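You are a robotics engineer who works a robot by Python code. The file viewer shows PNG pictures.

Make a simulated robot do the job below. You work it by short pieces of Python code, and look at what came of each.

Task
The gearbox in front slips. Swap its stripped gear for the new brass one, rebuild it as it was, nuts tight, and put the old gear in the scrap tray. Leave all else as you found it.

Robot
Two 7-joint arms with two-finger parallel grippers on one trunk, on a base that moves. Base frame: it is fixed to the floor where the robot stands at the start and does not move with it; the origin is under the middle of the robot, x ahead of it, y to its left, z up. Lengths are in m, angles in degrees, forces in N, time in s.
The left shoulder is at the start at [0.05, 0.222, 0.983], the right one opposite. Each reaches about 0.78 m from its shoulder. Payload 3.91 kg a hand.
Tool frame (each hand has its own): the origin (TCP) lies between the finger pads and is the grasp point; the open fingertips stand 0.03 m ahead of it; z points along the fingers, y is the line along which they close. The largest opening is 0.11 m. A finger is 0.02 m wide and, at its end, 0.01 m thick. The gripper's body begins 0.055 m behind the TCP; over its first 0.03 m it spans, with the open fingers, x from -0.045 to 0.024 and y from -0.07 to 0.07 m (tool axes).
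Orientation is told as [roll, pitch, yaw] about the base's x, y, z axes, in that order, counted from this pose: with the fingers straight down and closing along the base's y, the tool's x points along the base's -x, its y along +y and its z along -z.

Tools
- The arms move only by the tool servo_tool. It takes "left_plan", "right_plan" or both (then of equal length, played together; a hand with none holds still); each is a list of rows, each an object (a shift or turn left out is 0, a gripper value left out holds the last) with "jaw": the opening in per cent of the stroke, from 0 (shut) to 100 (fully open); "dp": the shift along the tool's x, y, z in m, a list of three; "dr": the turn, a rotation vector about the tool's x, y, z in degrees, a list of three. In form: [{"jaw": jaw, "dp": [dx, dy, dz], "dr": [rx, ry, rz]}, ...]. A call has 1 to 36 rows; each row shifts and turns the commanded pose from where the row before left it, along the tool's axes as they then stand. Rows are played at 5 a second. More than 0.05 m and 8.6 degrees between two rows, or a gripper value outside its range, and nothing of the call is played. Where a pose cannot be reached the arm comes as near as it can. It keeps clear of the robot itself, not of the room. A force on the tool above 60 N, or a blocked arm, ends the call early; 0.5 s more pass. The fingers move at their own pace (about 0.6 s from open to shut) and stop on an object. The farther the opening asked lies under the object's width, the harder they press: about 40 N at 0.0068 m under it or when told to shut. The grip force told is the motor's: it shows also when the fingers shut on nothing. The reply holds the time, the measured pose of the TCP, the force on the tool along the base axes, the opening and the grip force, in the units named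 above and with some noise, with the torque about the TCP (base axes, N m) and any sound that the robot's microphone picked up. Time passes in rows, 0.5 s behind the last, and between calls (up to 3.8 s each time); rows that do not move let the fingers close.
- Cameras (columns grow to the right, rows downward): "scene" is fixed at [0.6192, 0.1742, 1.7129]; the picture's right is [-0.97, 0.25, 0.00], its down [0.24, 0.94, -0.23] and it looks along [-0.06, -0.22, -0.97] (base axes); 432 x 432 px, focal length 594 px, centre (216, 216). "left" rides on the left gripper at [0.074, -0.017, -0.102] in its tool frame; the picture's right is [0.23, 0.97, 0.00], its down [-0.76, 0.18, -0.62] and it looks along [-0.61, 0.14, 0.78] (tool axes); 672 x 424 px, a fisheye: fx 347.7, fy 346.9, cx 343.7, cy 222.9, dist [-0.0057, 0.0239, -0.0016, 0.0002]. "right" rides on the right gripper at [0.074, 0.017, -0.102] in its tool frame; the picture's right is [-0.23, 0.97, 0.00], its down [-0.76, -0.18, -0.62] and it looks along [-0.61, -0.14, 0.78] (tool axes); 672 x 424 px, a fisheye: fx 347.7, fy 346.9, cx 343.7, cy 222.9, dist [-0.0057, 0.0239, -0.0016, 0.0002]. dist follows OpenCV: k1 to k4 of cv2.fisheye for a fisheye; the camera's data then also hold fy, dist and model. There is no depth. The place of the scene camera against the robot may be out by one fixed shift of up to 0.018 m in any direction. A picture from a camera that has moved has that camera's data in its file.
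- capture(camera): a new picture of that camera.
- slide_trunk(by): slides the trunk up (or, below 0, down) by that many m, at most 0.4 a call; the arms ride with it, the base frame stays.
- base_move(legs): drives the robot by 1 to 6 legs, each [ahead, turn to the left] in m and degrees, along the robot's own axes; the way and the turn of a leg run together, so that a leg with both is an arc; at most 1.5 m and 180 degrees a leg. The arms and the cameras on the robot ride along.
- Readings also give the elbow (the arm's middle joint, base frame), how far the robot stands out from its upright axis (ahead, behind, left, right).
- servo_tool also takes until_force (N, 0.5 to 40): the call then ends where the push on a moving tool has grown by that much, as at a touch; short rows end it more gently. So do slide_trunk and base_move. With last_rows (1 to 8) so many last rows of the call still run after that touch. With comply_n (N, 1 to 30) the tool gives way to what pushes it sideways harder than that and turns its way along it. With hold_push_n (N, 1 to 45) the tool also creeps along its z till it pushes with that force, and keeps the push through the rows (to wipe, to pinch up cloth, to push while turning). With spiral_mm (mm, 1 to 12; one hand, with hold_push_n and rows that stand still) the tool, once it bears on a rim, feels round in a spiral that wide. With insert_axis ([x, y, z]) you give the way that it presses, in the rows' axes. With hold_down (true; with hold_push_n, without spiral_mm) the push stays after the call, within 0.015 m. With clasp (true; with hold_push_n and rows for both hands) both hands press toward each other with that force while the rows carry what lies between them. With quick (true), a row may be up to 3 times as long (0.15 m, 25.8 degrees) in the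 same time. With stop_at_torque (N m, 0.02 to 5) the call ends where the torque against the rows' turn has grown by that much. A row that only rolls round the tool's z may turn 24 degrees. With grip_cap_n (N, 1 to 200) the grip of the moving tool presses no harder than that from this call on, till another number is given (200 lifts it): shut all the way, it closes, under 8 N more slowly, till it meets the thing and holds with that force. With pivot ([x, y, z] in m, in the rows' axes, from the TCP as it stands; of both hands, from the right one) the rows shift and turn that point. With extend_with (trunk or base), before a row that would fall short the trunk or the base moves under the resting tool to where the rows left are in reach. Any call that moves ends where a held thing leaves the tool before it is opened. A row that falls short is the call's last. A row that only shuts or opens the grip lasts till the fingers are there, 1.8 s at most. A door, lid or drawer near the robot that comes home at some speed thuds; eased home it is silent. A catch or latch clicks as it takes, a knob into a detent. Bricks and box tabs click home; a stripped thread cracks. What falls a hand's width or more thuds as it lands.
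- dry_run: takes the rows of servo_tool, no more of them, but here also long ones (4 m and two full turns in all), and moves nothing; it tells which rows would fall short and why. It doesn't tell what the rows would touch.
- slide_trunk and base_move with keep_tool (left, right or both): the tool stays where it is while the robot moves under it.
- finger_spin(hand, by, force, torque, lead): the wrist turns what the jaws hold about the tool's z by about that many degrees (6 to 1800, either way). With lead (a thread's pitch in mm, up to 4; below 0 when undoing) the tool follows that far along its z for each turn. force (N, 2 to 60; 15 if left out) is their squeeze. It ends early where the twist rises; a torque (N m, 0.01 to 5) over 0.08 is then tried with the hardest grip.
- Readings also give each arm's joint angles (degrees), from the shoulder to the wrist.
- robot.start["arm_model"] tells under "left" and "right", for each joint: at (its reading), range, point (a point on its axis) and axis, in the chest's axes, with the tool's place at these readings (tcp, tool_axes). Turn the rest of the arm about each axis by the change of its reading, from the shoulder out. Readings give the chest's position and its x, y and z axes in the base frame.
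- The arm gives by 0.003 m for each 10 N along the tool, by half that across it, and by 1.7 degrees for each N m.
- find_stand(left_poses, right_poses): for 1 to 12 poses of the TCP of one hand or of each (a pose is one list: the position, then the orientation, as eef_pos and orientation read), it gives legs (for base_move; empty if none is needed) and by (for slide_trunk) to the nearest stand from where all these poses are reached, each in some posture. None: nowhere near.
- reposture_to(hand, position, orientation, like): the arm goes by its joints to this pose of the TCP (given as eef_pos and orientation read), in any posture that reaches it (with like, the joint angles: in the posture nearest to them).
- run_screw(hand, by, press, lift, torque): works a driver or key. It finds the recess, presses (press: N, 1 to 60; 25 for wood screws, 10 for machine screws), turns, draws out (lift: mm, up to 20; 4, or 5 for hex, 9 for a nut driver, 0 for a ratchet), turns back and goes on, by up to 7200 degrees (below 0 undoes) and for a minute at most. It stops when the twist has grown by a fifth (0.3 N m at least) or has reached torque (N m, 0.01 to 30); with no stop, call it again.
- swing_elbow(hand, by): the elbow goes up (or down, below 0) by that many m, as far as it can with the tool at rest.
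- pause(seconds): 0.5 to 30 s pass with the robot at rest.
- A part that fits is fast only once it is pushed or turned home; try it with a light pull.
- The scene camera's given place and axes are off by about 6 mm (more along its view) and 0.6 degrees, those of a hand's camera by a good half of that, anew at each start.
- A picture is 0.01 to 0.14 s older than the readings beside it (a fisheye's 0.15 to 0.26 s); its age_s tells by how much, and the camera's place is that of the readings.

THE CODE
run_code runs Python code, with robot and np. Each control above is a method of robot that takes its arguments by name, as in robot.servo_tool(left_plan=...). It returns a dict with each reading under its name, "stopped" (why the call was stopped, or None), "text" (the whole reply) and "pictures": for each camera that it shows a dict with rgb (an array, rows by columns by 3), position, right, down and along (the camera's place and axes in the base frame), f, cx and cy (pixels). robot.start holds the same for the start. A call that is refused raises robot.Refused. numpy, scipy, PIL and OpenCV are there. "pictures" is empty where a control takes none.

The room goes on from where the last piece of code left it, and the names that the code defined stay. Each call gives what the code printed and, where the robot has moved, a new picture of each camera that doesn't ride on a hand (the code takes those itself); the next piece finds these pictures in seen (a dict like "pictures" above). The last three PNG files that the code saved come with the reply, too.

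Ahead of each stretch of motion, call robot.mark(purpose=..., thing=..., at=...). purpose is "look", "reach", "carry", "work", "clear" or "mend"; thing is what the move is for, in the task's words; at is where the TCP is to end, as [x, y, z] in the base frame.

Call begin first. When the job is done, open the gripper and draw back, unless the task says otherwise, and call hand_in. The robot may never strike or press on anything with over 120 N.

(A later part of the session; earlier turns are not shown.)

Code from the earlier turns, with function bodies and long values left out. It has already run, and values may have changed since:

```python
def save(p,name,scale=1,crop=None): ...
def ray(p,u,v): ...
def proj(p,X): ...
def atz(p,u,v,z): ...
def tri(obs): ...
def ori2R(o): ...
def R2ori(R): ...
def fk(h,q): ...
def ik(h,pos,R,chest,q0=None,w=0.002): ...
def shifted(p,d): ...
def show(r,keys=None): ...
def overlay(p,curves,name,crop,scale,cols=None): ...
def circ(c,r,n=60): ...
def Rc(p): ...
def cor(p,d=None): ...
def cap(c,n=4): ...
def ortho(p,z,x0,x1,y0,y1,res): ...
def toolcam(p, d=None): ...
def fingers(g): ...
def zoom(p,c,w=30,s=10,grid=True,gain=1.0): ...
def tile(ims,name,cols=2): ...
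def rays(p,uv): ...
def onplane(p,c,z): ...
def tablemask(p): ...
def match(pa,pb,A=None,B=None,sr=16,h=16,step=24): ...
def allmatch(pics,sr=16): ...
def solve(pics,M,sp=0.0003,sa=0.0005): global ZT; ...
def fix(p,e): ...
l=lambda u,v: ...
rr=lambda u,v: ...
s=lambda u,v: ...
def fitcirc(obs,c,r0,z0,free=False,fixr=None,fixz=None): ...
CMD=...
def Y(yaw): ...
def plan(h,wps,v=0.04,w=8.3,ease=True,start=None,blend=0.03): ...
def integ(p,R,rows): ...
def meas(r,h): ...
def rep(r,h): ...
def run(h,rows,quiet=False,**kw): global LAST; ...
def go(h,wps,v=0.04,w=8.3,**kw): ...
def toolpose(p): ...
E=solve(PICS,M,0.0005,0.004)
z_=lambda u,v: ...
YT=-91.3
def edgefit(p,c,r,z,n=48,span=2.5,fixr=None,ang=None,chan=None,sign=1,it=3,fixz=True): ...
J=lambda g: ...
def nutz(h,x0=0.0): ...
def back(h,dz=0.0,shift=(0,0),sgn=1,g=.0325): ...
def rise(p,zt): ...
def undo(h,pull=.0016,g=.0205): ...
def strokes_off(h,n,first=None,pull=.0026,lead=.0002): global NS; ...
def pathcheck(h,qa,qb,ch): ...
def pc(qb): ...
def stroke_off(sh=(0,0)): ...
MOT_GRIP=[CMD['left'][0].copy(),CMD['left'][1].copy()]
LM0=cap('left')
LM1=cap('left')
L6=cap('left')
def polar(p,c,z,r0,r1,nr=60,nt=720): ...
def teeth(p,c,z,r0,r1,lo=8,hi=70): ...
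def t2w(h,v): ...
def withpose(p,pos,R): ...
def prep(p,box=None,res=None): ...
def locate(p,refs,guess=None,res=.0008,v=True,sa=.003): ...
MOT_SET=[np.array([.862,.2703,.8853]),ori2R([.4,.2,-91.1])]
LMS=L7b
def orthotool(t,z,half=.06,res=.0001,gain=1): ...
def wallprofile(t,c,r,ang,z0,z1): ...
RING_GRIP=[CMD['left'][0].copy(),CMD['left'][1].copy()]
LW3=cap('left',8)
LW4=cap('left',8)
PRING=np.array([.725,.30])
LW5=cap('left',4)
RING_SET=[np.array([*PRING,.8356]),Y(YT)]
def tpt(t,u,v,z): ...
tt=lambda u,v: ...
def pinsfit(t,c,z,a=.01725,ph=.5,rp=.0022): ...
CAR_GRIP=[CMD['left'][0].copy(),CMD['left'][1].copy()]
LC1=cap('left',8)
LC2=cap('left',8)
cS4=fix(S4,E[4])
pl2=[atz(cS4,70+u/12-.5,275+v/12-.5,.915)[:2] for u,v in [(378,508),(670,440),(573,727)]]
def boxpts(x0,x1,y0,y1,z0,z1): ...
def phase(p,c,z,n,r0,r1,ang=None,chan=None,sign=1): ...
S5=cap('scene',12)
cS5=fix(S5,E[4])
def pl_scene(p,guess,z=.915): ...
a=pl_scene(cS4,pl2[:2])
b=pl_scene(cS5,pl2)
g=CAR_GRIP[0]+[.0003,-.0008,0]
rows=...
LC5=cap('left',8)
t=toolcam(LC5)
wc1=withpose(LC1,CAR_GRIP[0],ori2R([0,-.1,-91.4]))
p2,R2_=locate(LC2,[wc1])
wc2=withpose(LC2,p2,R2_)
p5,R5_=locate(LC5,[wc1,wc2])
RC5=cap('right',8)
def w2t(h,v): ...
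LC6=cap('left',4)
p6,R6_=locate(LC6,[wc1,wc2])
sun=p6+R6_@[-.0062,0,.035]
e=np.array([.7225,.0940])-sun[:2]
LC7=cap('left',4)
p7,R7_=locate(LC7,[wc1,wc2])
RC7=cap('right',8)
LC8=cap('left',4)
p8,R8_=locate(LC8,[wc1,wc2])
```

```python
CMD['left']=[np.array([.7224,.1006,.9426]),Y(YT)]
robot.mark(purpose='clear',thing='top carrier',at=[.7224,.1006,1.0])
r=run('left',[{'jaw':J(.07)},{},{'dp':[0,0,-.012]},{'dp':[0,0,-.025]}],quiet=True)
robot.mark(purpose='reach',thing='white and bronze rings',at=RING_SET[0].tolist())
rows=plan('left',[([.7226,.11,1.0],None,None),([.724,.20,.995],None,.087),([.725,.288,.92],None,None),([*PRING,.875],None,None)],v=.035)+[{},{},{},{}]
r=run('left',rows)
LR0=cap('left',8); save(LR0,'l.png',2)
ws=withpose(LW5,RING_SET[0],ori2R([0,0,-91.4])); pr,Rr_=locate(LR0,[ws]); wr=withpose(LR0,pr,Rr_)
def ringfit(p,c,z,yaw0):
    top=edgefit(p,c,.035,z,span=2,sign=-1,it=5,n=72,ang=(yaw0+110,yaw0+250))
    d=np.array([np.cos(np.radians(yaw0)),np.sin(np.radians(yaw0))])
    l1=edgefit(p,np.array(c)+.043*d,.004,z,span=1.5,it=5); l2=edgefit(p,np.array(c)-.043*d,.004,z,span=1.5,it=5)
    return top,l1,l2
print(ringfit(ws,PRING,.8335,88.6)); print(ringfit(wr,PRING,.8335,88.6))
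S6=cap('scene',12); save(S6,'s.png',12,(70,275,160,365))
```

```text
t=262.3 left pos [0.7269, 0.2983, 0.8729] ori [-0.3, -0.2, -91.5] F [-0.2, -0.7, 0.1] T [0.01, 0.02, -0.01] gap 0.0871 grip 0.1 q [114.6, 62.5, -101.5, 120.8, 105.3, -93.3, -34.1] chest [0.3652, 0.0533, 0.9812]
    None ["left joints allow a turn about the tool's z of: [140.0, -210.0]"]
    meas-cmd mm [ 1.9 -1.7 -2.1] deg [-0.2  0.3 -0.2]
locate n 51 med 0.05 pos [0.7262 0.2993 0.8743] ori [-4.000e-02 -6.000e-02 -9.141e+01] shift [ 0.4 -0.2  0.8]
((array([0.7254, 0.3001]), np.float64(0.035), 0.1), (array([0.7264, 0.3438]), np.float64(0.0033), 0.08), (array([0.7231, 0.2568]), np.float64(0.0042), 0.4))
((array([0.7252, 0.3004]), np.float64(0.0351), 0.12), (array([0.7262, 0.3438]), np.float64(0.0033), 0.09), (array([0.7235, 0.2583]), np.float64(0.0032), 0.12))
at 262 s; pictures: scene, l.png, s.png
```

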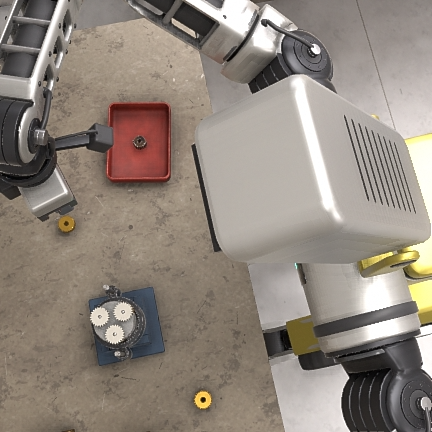

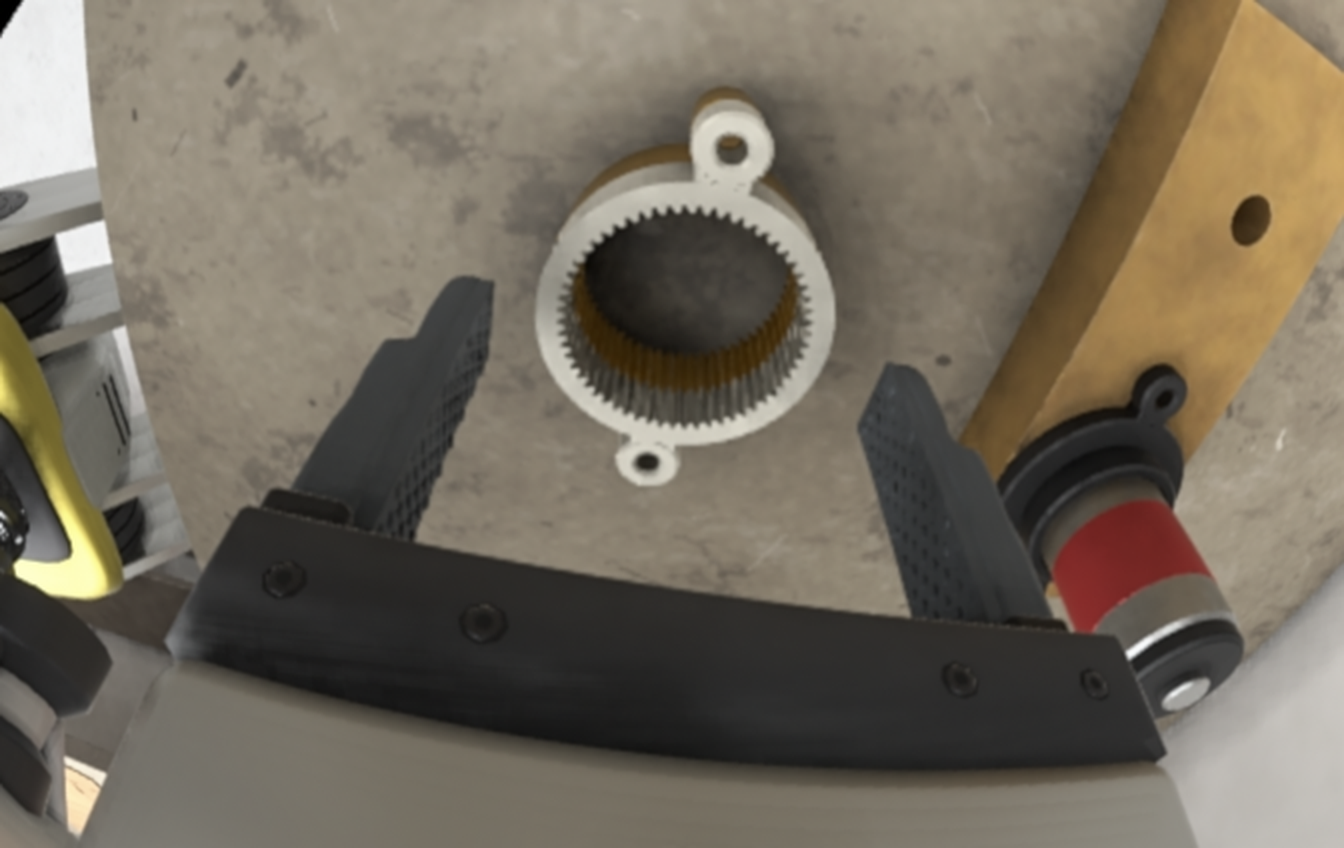

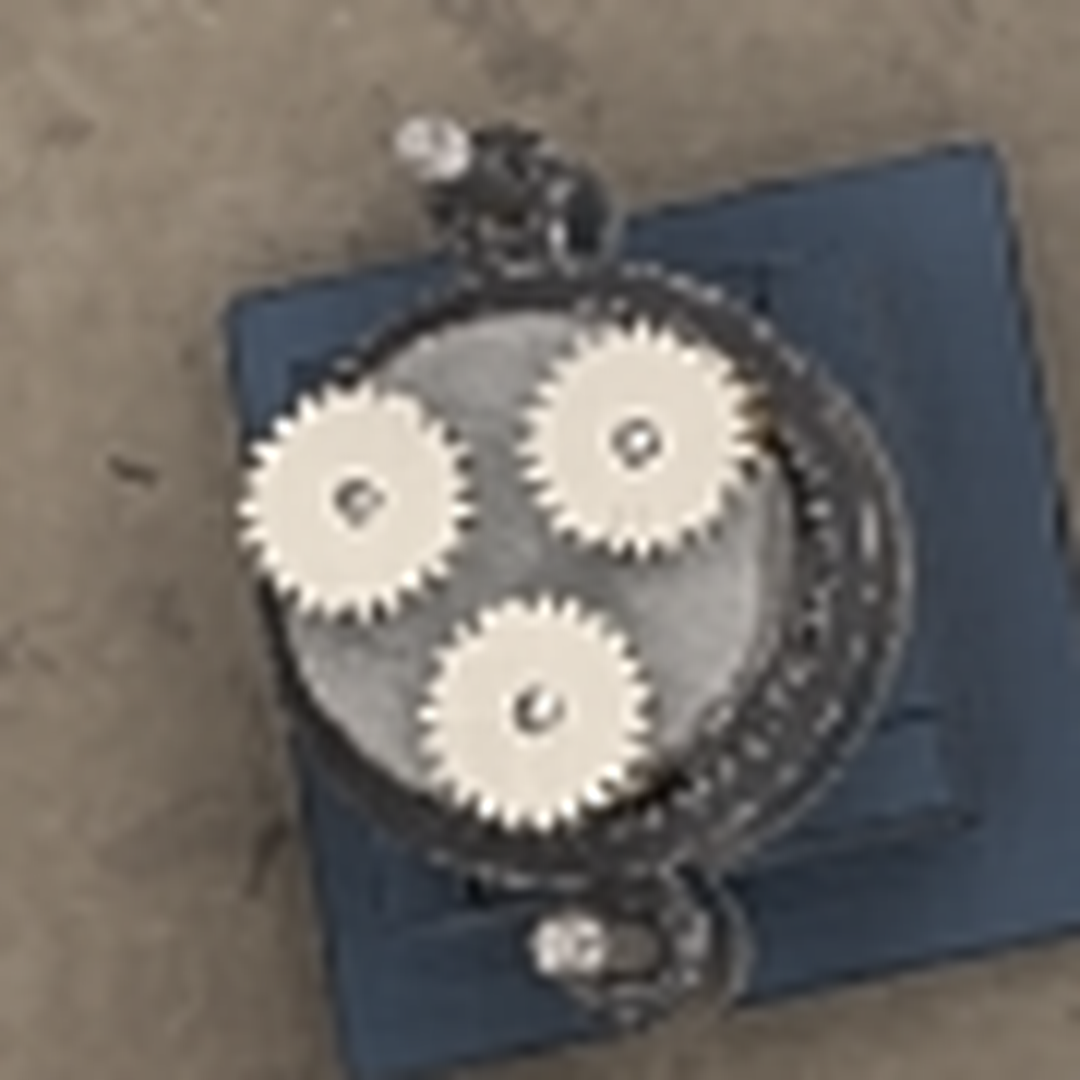

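```python
CMD['left']=[pr.copy(),Y(YT)]
r=run('left',[{'dp':w2t('left',[-.001,.0008,-.012])},{'dp':[0,0,.018]},{'dp':[0,0,.0087]},{},{'jaw':J(.074)},{'jaw':J(.0635)},{},{}])
LR1=cap('left',8)
def ringtool(p):
    t=toolcam(p); z=.002
    return edgefit(t,[0,0],.035,z,span=2,sign=-1,it=5,n=72,ang=(110,250))[0],edgefit(t,[.0435,0],.0033,z,span=1.2,it=5)[0],edgefit(t,[-.043,0],.0033,z,span=1.2,it=5,ang=(-70,70),fixr=.0033)[0]
print('was',ringtool(LW4),'now',ringtool(LR1))
robot.mark(purpose='carry',thing='white and bronze rings',at=RING_GRIP[0].tolist())
g=RING_GRIP[0]
rows=plan('left',[([*PRING,.87],None,None),([.725,.28,.94],None,None),([.724,.20,1.005],None,None),([g[0],g[1]+.004,1.01],None,None),([g[0],g[1],1.003],None,None),([g[0],g[1],.996],None,None)],v=.03)+[{},{},{},{}]
r=run('left',rows)
LR2=cap('left',8); print('now',ringtool(LR2)); save(LR2,'l.png',2)
w3=withpose(LW3,RING_GRIP[0],ori2R([0,0,-91.4])); p4,R4_=locate(LW4,[w3]); w4=withpose(LW4,p4,R4_)
pr2,Rr2=locate(LR2,[w3,w4])
RR2=cap('right',8); save(RR2,'r.png',5,(440,0,672,170))
```

```text
t=264.6 left pos [0.7245, 0.3022, 0.8352] ori [-0.3, -0.2, -91.5] F [0.4, 0.1, 0.7] T [-0.11, 0.0, -0.02] gap 0.0684 grip 24.3 q [109.8, 64.0, -103.6, 123.1, 99.8, -89.0, -33.7] chest [0.3652, 0.0533, 0.9812]
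    None ["left joints allow a turn about the tool's z of: [140.0, -200.0]"]
    meas-cmd mm [-0.7  2.1 -0.4] deg [-0.2  0.3 -0.2]
was (array([0.0002, 0.0003]), array([0.0438, 0.0003]), array([-0.0419, -0.0001])) now (array([-0.0016,  0.0004]), array([0.0419, 0.0003]), array([-0.044 , -0.0002]))
t=268.1 left pos [0.7235, 0.0953, 0.9959] ori [-0.3, -0.2, -91.5] F [-0.1, -0.5, -3.4] T [0.0, -0.01, 0.03] gap 0.0684 grip 24.5 q [125.8, 22.0, -92.4, 98.4, 124.9, -95.9, -14.1] chest [0.367, 0.0532, 0.9801]
    None ["left joints allow a turn about the tool's z of: [160.0, -210.0]"]
    meas-cmd mm [ 1.2  1.8 -0.1] deg [-0.2  0.3 -0.2]
now (array([-0.0016,  0.0004]), array([0.0419, 0.0003]), array([-0.044 , -0.0002]))
locate n 158 med 0.04 pos [0.7219 0.0933 1.0013] ori [ 4.000e-02  1.000e-02 -9.141e+01] shift [ 0.3  0.1 -0.7]
locate n 347 med 0.05 pos [0.7228 0.0952 0.9958] ori [-8.000e-02 -1.600e-01 -9.141e+01] shift [1.  1.3 0.8]
at 268 s; pictures: scene, l.png, r.png
```

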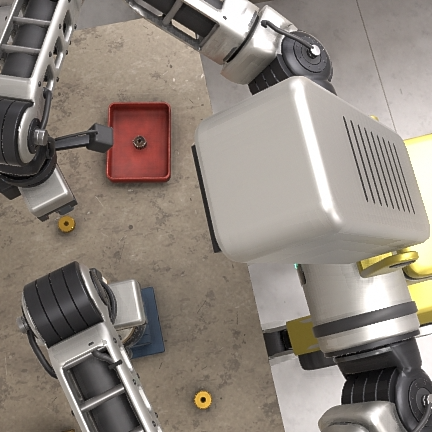

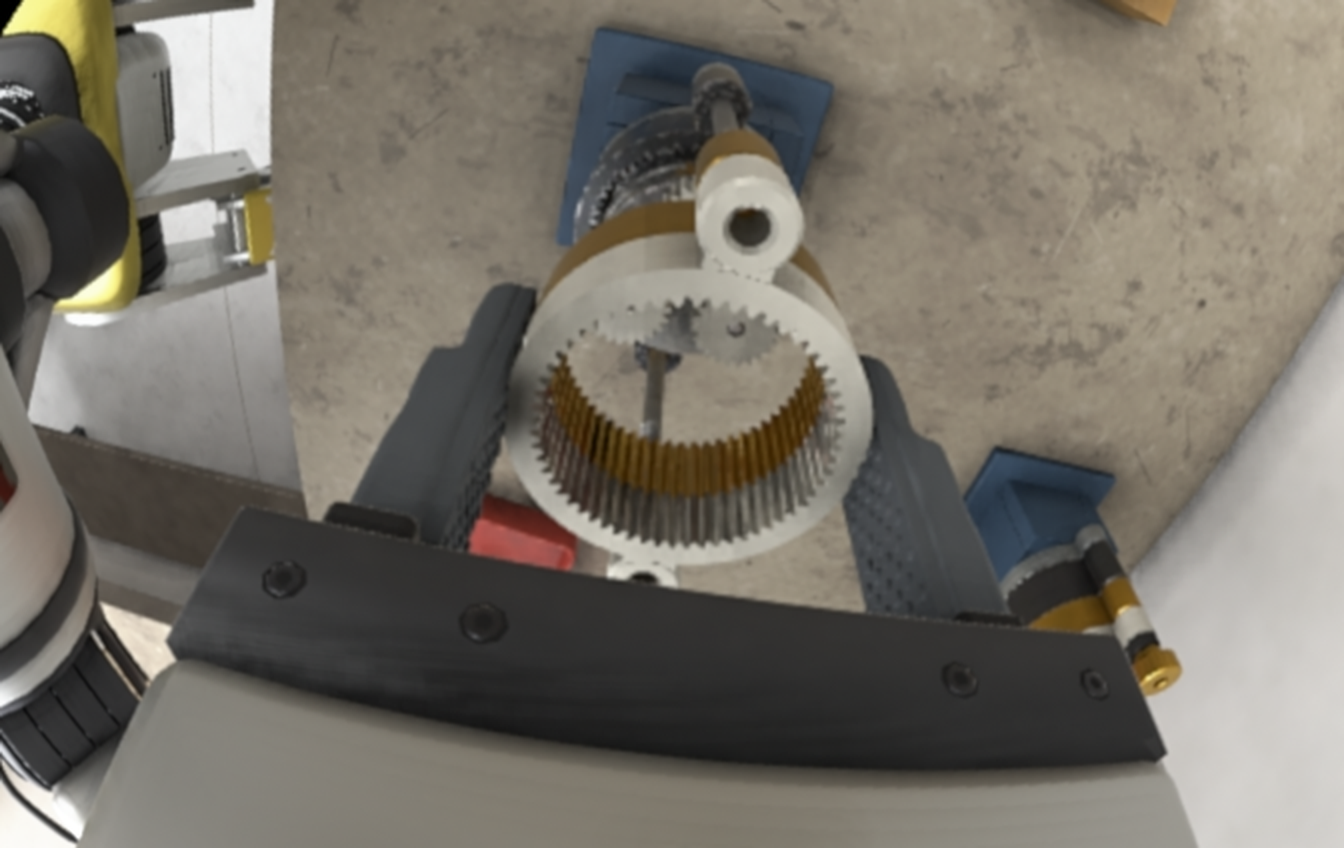

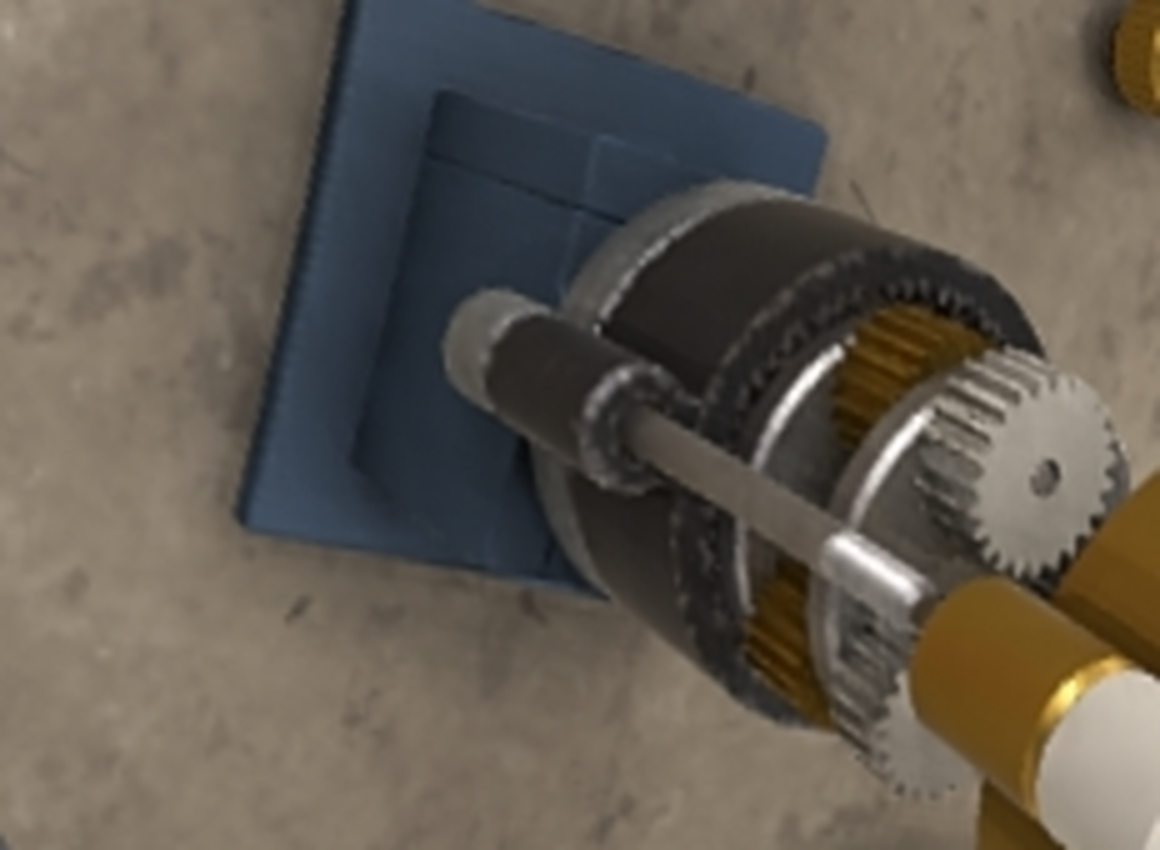

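```python
r=run('left',[{'dp':w2t('left',[-.0005,.0001,-.002])}]+[{'dp':[0,0,.002]}]*5+[{'dp':[0,0,.003]}]*19,until_force=7)
LR3=cap('left',4); pr3,Rr3=locate(LR3,[w3,w4]); print(ringtool(LR3)); save(LR3,'l.png',2)
RR3=cap('right',8); save(RR3,'r.png',5,(440,0,672,170))
```

```text
t=273.7 left pos [0.7214, 0.0937, 0.9325] ori [-0.3, -0.2, -91.5] F [0.2, 0.0, -2.5] T [0.0, -0.02, 0.01] gap 0.0684 grip 23.7 q [120.5, 23.4, -96.2, 106.1, 118.8, -88.4, -10.9] chest [0.367, 0.0532, 0.9806]
    stopped in row 25 (left hand): the force on the tool changed by as much as was asked; the commanded pose now lies on the row's line, as far along as the tool got ["left joints allow a turn about the tool's z of: [170.0, -210.0]", "stopped in row 25 (left hand): the force on the tool changed by as much as was asked; the commanded pose now lies on the row's line, as far along as the tool got"]
    meas-cmd mm [-0.4  0.1  5.5] deg [-0.2  0.3 -0.2]
locate n 319 med 0.04 pos [0.7218 0.0956 0.9327] ori [ -0.12  -0.1  -91.41] shift [0.  0.9 1.5]
(array([-0.0017,  0.0004]), array([0.0439, 0.0007]), array([-0.0436, -0.0001]))
at 274 s; pictures: scene, l.png, r.png
```

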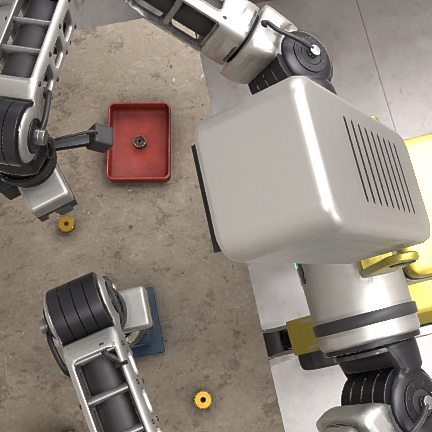

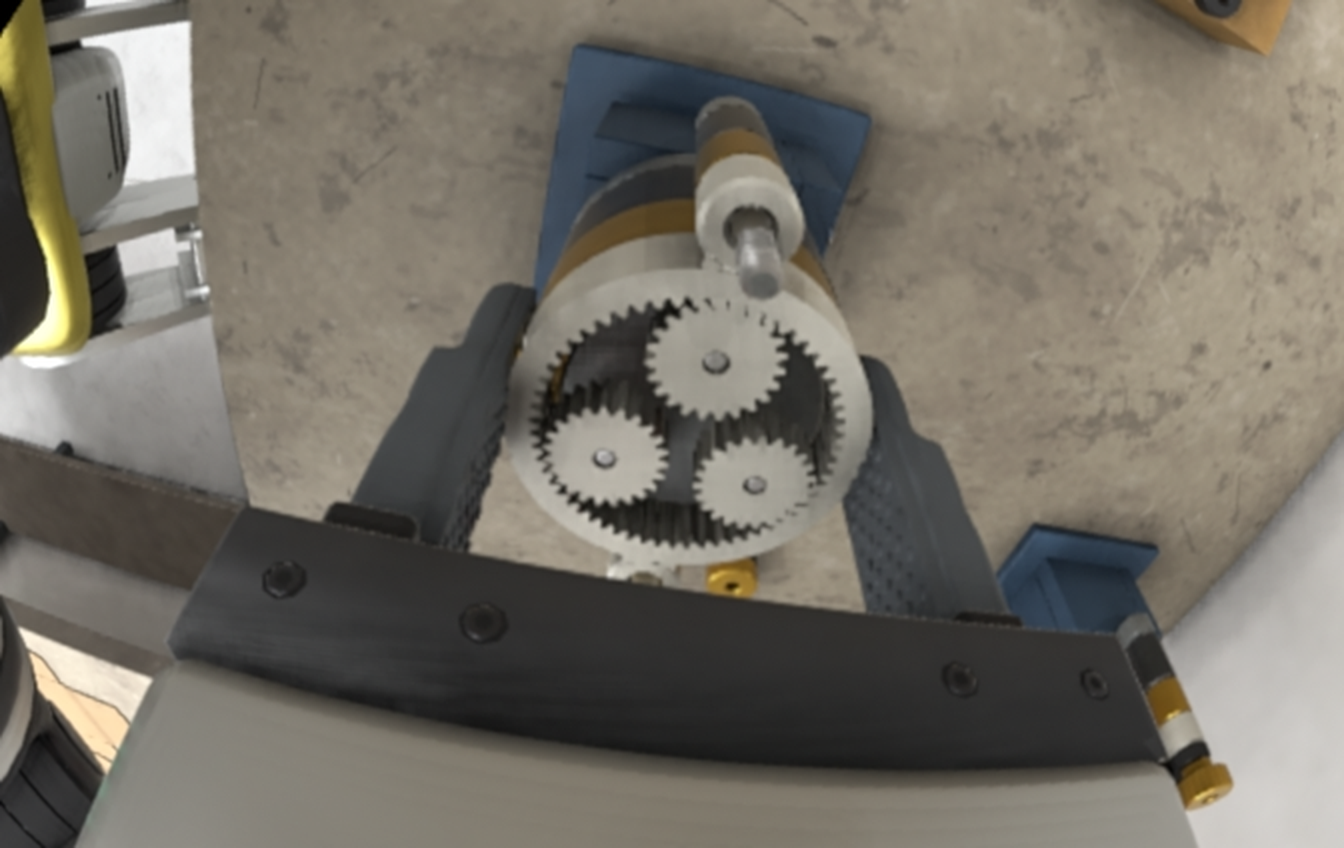

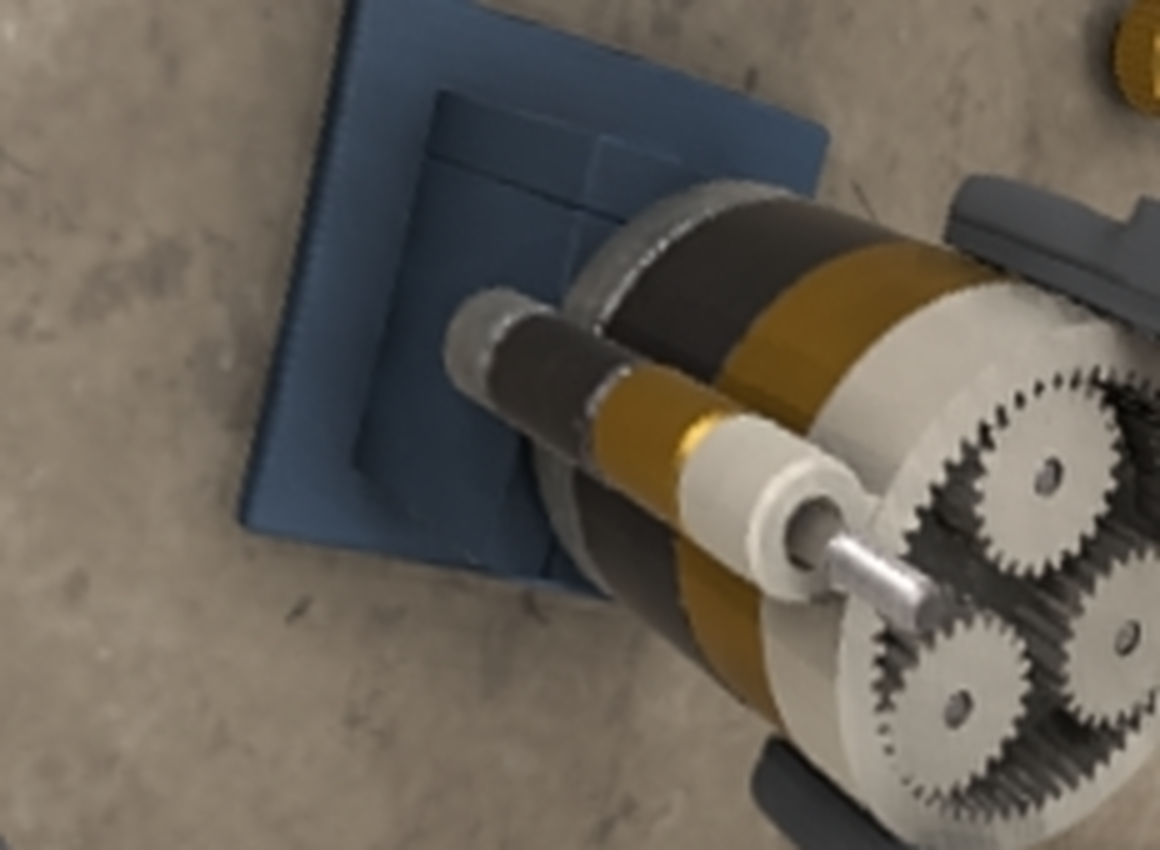

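```python
for nm,p in (('was',LW3),('now',LR3)): print(nm,pinsfit(toolcam(p),[-.001,0],.003))
CMD['left']=[np.array([.7218,.0952,.9327]),Y(YT)]
robot.mark(purpose='clear',thing='white and bronze rings',at=[.722,.095,1.0])
r=run('left',[{'dp':[0,0,.0008]},{'jaw':J(.085)},{},{'dp':[0,0,-.015]},{'dp':[0,0,-.03]}],quiet=True)
robot.mark(purpose='reach',thing='motor',at=MOT_SET[0].tolist())
rows=plan('left',[([.724,.10,1.0],None,None),([.80,.19,.995],None,.062),([.858,.265,.97],None,None),([.8615,.2703,.95],None,None)],v=.035)+[{},{},{},{}]
r=run('left',rows)
LM2=cap('left',8); save(LM2,'l.png',2); t=toolcam(LM2)
wms=withpose(LMS,MOT_SET[0],ori2R([.31,.08,-91.04])); pm,Rm=locate(LM2,[wms]); wm=withpose(LM2,pm,Rm)
def motfit(p,c,z0,yaw0=88.6):
    d=np.array([np.cos(np.radians(yaw0)),np.sin(np.radians(yaw0))])
    return edgefit(p,c,.0069,z0+.022,span=2.5,sign=-1,it=5)[0],edgefit(p,np.array(c)+.043*d,.0085,z0-.0495,span=2,sign=1,it=5,ang=(yaw0-100,yaw0+100))[0]
print(motfit(wms,[.862,.271],.8853),motfit(wm,[.862,.271],.8853))
S7=cap('scene',12); save(S7,'s.png',12,(70,275,160,365))
```

```text
was (array([0.0006, 0.0001]), [(np.float64(0.0174), np.float64(0.2)), (np.float64(0.0175), np.float64(120.0)), (np.float64(0.0175), np.float64(-119.6))])
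now (array([-0.0017,  0.0012]), [(np.float64(0.0175), np.float64(0.9)), (np.float64(0.0175), np.float64(120.1)), (np.float64(0.0177), np.float64(-119.4))])
t=278.0 left pos [0.8612, 0.269, 0.9471] ori [-0.3, -0.2, -91.5] F [0.3, 0.0, -0.6] T [0.03, 0.04, -0.01] gap 0.0625 grip 0.2 q [115.5, 37.8, -99.5, 80.0, 109.0, -99.8, -49.6] chest [0.367, 0.0543, 0.9803]
    None ["left joints allow a turn about the tool's z of: [120.0, -230.0]"]
    meas-cmd mm [-0.3 -1.3 -2.9] deg [-0.2  0.3 -0.2]
locate n 200 med 0.04 pos [0.8615 0.2692 0.9486] ori [ -0.39  -0.29 -91.44] shift [0.5 0.4 1. ]
(array([0.862, 0.271]), array([0.8625, 0.3134])) (array([0.8626, 0.2707]), array([0.863 , 0.3128]))
at 278 s; pictures: scene, l.png, s.png
```

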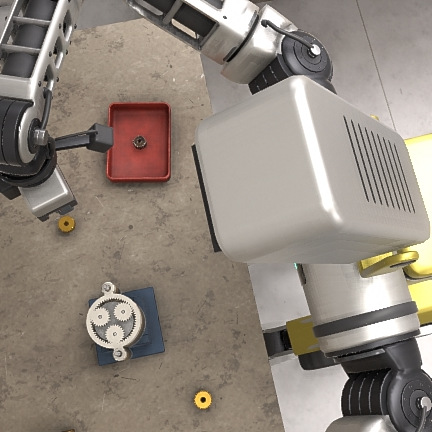

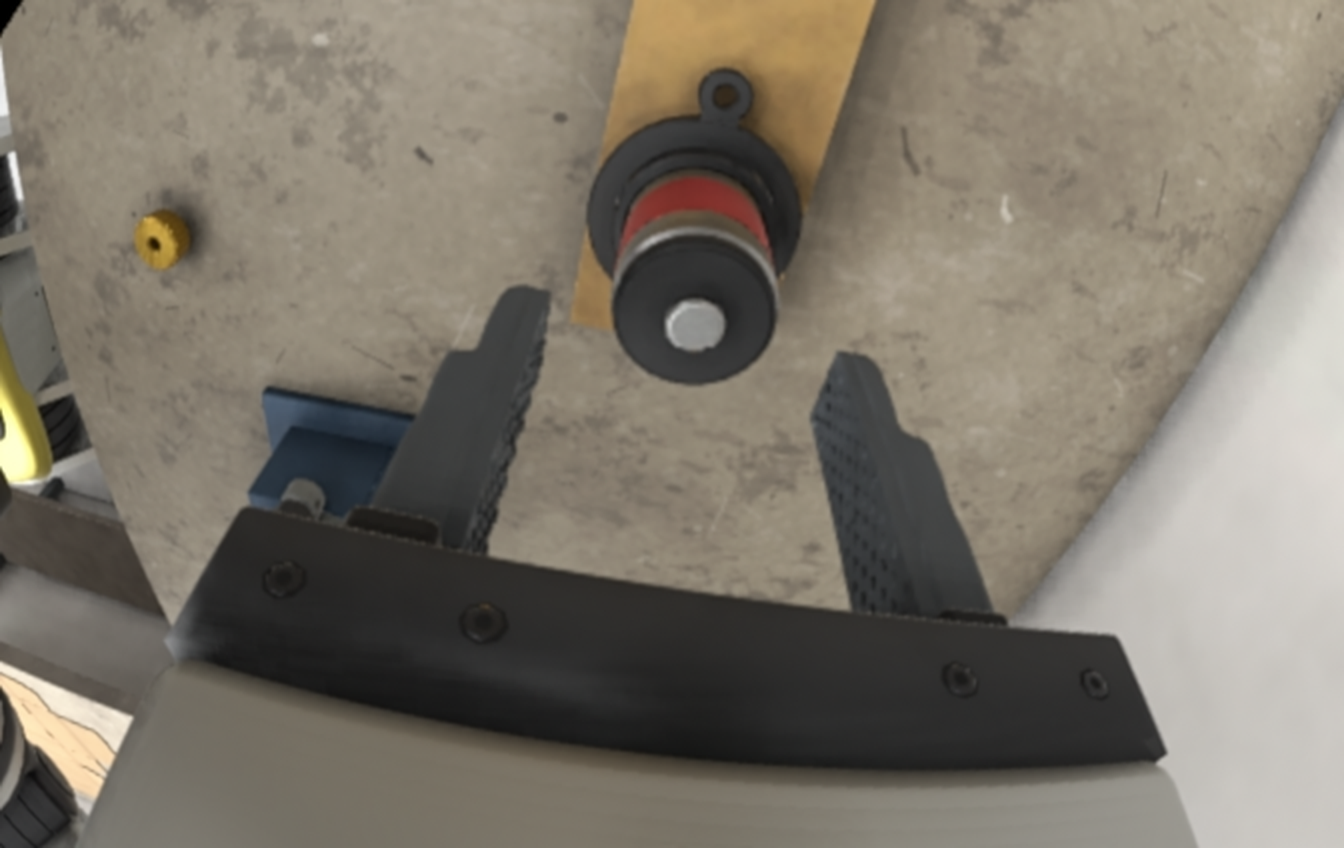

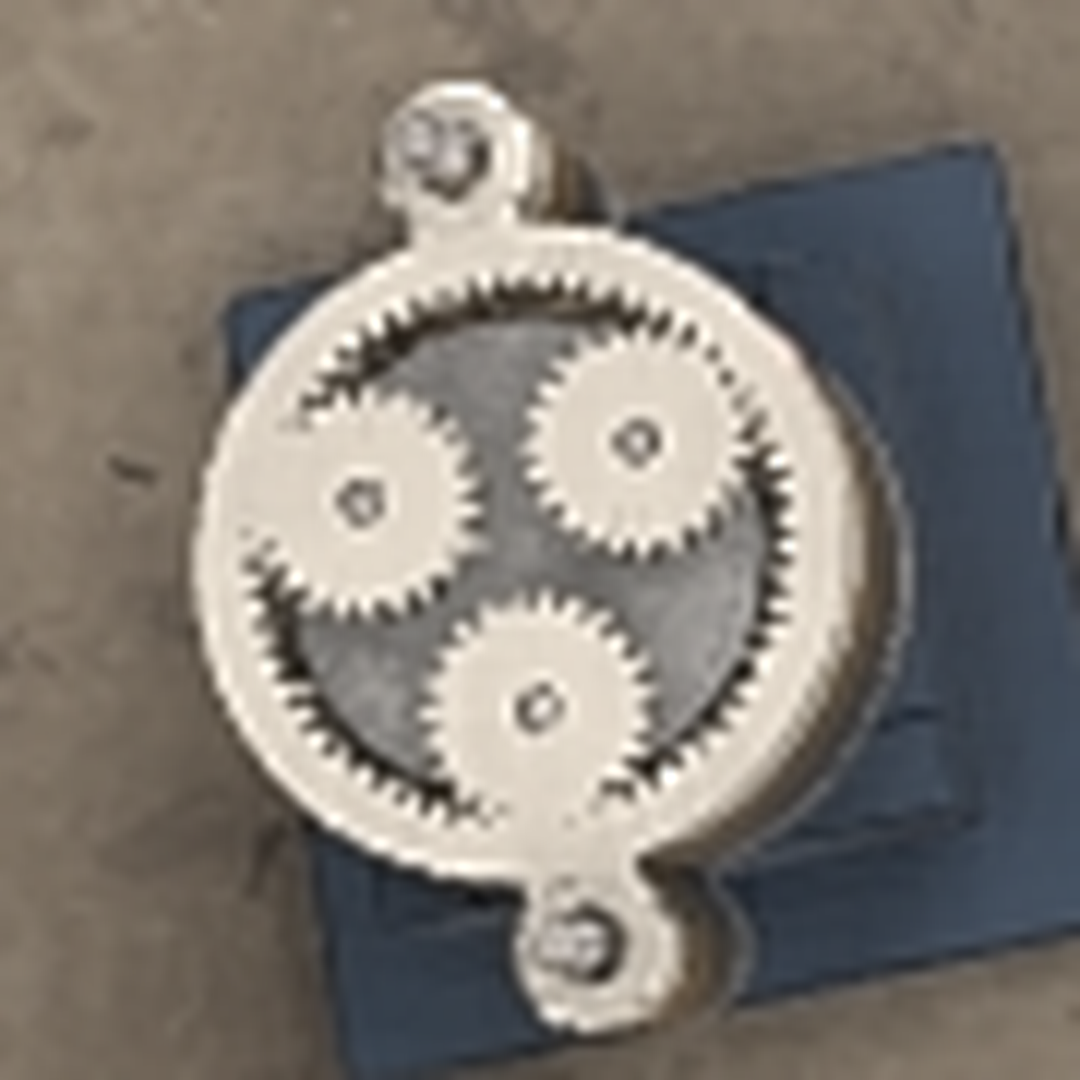

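```python
CMD['left']=[pm.copy(),Rm.copy()]
rows=plan('left',[([.8625,.2701,.93],Y(-91.05),None),([.8625,.2701,.8853],None,None)],v=.022)+[{},{'jaw':J(.047)},{'jaw':J(.034)},{},{}]
r=run('left',rows)
LM3=cap('left',8)
def mottool(p):
    t=toolcam(p)
    return edgefit(t,[0,0],.0069,-.022,span=2.5,sign=-1,it=5)[0],edgefit(t,[.043,0],.0085,.0495,span=2,sign=1,it=5,ang=(-100,100))[0]
print('was',mottool(L6),'now',mottool(LM3))
robot.mark(purpose='carry',thing='motor',at=MOT_GRIP[0].tolist())
g=MOT_GRIP[0]; p0=CMD['left'][0]
r=run('left',[{'dp':[0,0,-.003]}]+[{'dp':[0,0,-.005]}]*3,until_force=12,quiet=True); print(r['stopped'],r['left_force'])
if not r['stopped']:
    rows=plan('left',[([p0[0],p0[1],.92],None,None),([.83,.23,1.0],None,None),([.765,.15,1.04],Y(-91.2),None),([g[0]+.003,g[1]+.004,1.04],None,None),([g[0],g[1],1.03],None,None),([g[0],g[1],1.016],None,None)],v=.03)+[{},{},{},{}]
    r=run('left',rows)
    LM4=cap('left',8); print('now',mottool(LM4)); save(LM4,'l.png',2)
    wm0=withpose(LM0,MOT_GRIP[0],ori2R([.15,.05,-91.2])); p1,R1_=locate(LM1,[wm0]); wm1=withpose(LM1,p1,R1_)
    pm4,Rm4=locate(LM4,[wm0,wm1])
    RM4=cap('right',8); save(RM4,'r.png',5,(440,0,672,170))
```

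```text
t=280.5 left pos [0.8628, 0.2713, 0.8864] ori [0.4, 0.3, -91.0] F [0.2, -0.5, 0.5] T [0.0, 0.01, 0.0] gap 0.0416 grip 32.6 q [110.5, 40.4, -102.4, 85.5, 104.9, -92.4, -47.5] chest [0.367, 0.0543, 0.98]
    None ["left joints allow a turn about the tool's z of: [120.0, -230.0]"]
    meas-cmd mm [0.3 1.2 1.1] deg [ 0.3 -0.4  0. ]
was (array([0.0007, 0.0001]), array([ 0.0433, -0.0006])) now (array([ 0.0009, -0.0003]), array([ 0.0421, -0.0009]))
None [-0.1, 0.3, -3.6]
t=285.0 left pos [0.7217, 0.0948, 1.0156] ori [0.4, 0.3, -91.0] F [-0.1, -0.8, -4.5] T [0.0, -0.01, -0.03] gap 0.0416 grip 32.8 q [127.6, 21.2, -91.4, 95.9, 126.0, -98.3, -14.4] chest [0.3672, 0.0543, 0.9804]
    None ["left joints allow a turn about the tool's z of: [160.0, -210.0]"]
    meas-cmd mm [-0.9  1.3 -0.4] deg [ 0.3 -0.4  0.2]
now (array([ 0.0009, -0.0002]), array([ 0.0422, -0.0009]))
locate n 201 med 0.04 pos [0.7225 0.0933 1.0279] ori [ 1.300e-01  3.000e-02 -9.106e+01] shift [ 1.6 -0.  -1.4]
locate n 411 med 0.04 pos [0.7232 0.0941 1.0152] ori [  0.27   0.2  -90.96] shift [ 1.   0.2 -1.2]
at 285 s; pictures: scene, l.png, r.png
```

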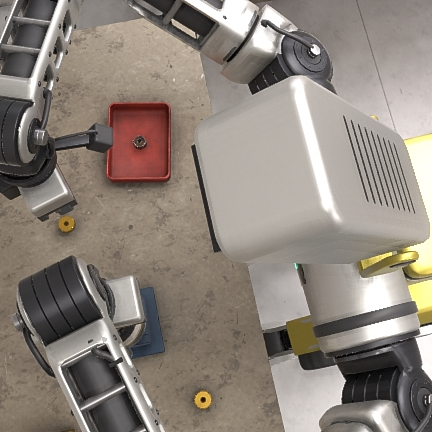

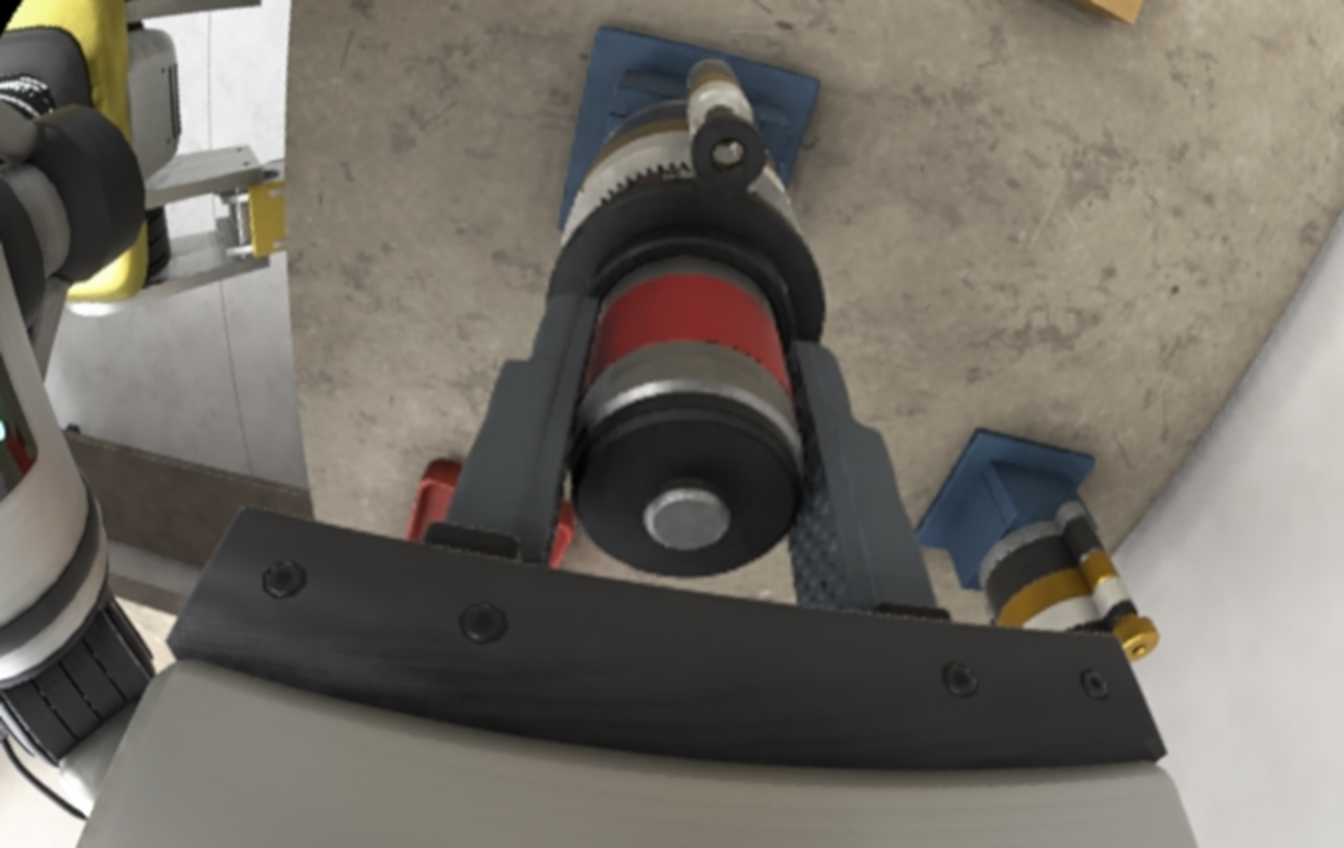

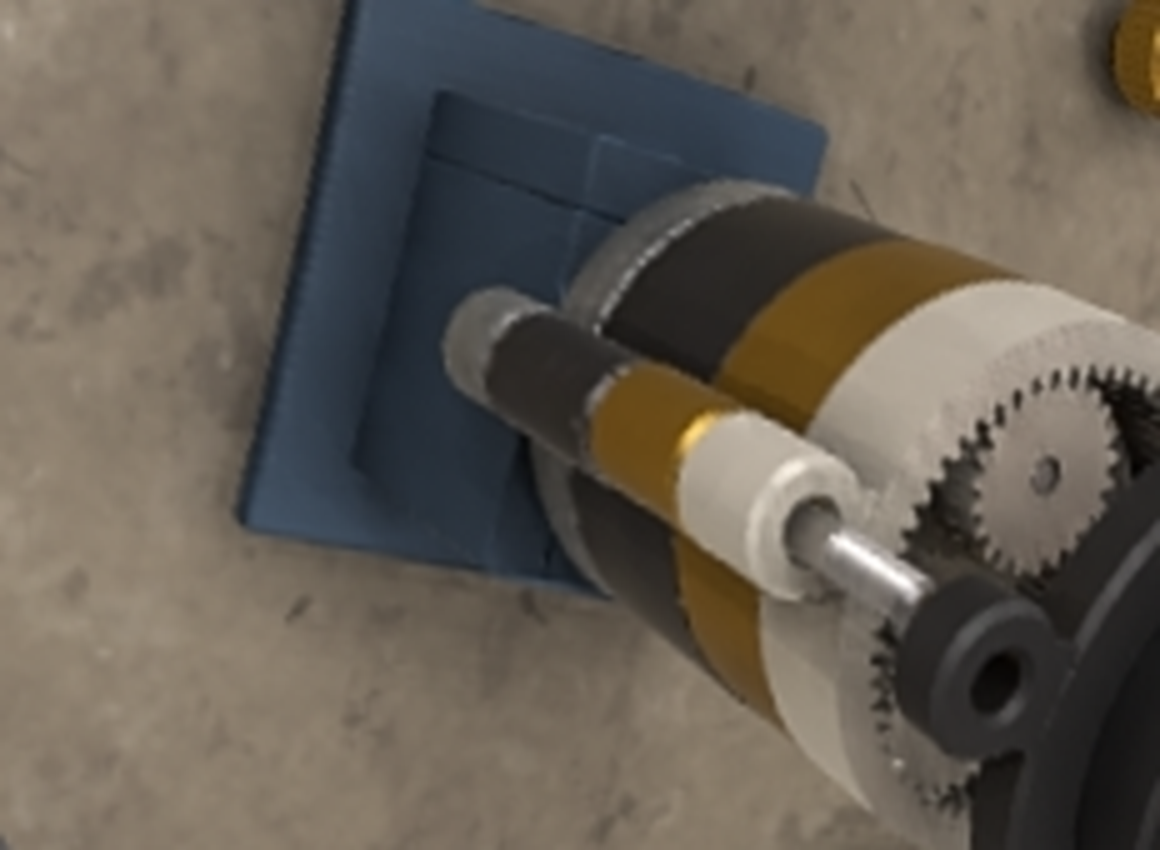

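```python
r=run('left',[{'dp':w2t('left',[-.0002,.0006,-.002]),'dr':[0,0,.2]}]+[{'dp':[0,0,.002]}]*16,until_force=8)
LM5=cap('left',4); pm5,Rm5=locate(LM5,[wm0,wm1]); print(mottool(LM5)); save(LM5,'l.png',2)
RM5=cap('right',8); save(RM5,'r.png',5,(440,0,672,170))
```

```text
t=286.9 left pos [0.7208, 0.0947, 1.0062] ori [0.2, 0.6, -91.5] F [-0.2, 2.6, -5.0] T [0.14, -0.03, -0.01] gap 0.0416 grip 32.3 q [126.7, 21.4, -91.5, 97.3, 125.2, -97.7, -14.1] chest [0.3672, 0.0545, 0.9803]
    stopped in row 7 (left hand): the force on the tool changed by as much as was asked; the commanded pose now lies on the row's line, as far along as the tool got ["left joints allow a turn about the tool's z of: [160.0, -210.0]", "stopped in row 7 (left hand): the force on the tool changed by as much as was asked; the commanded pose now lies on the row's line, as far along as the tool got"]
    meas-cmd mm [-1.6  0.6 24.2] deg [ 0.6 -0.2 -0.1]
locate n 403 med 0.05 pos [0.7222 0.0944 1.0064] ori [  0.25   0.5  -91.44] shift [ 1.1 -1.1 -0.3]
(array([ 0.0009, -0.0002]), array([ 0.0421, -0.0005]))
at 287 s; pictures: scene, l.png, r.png
```

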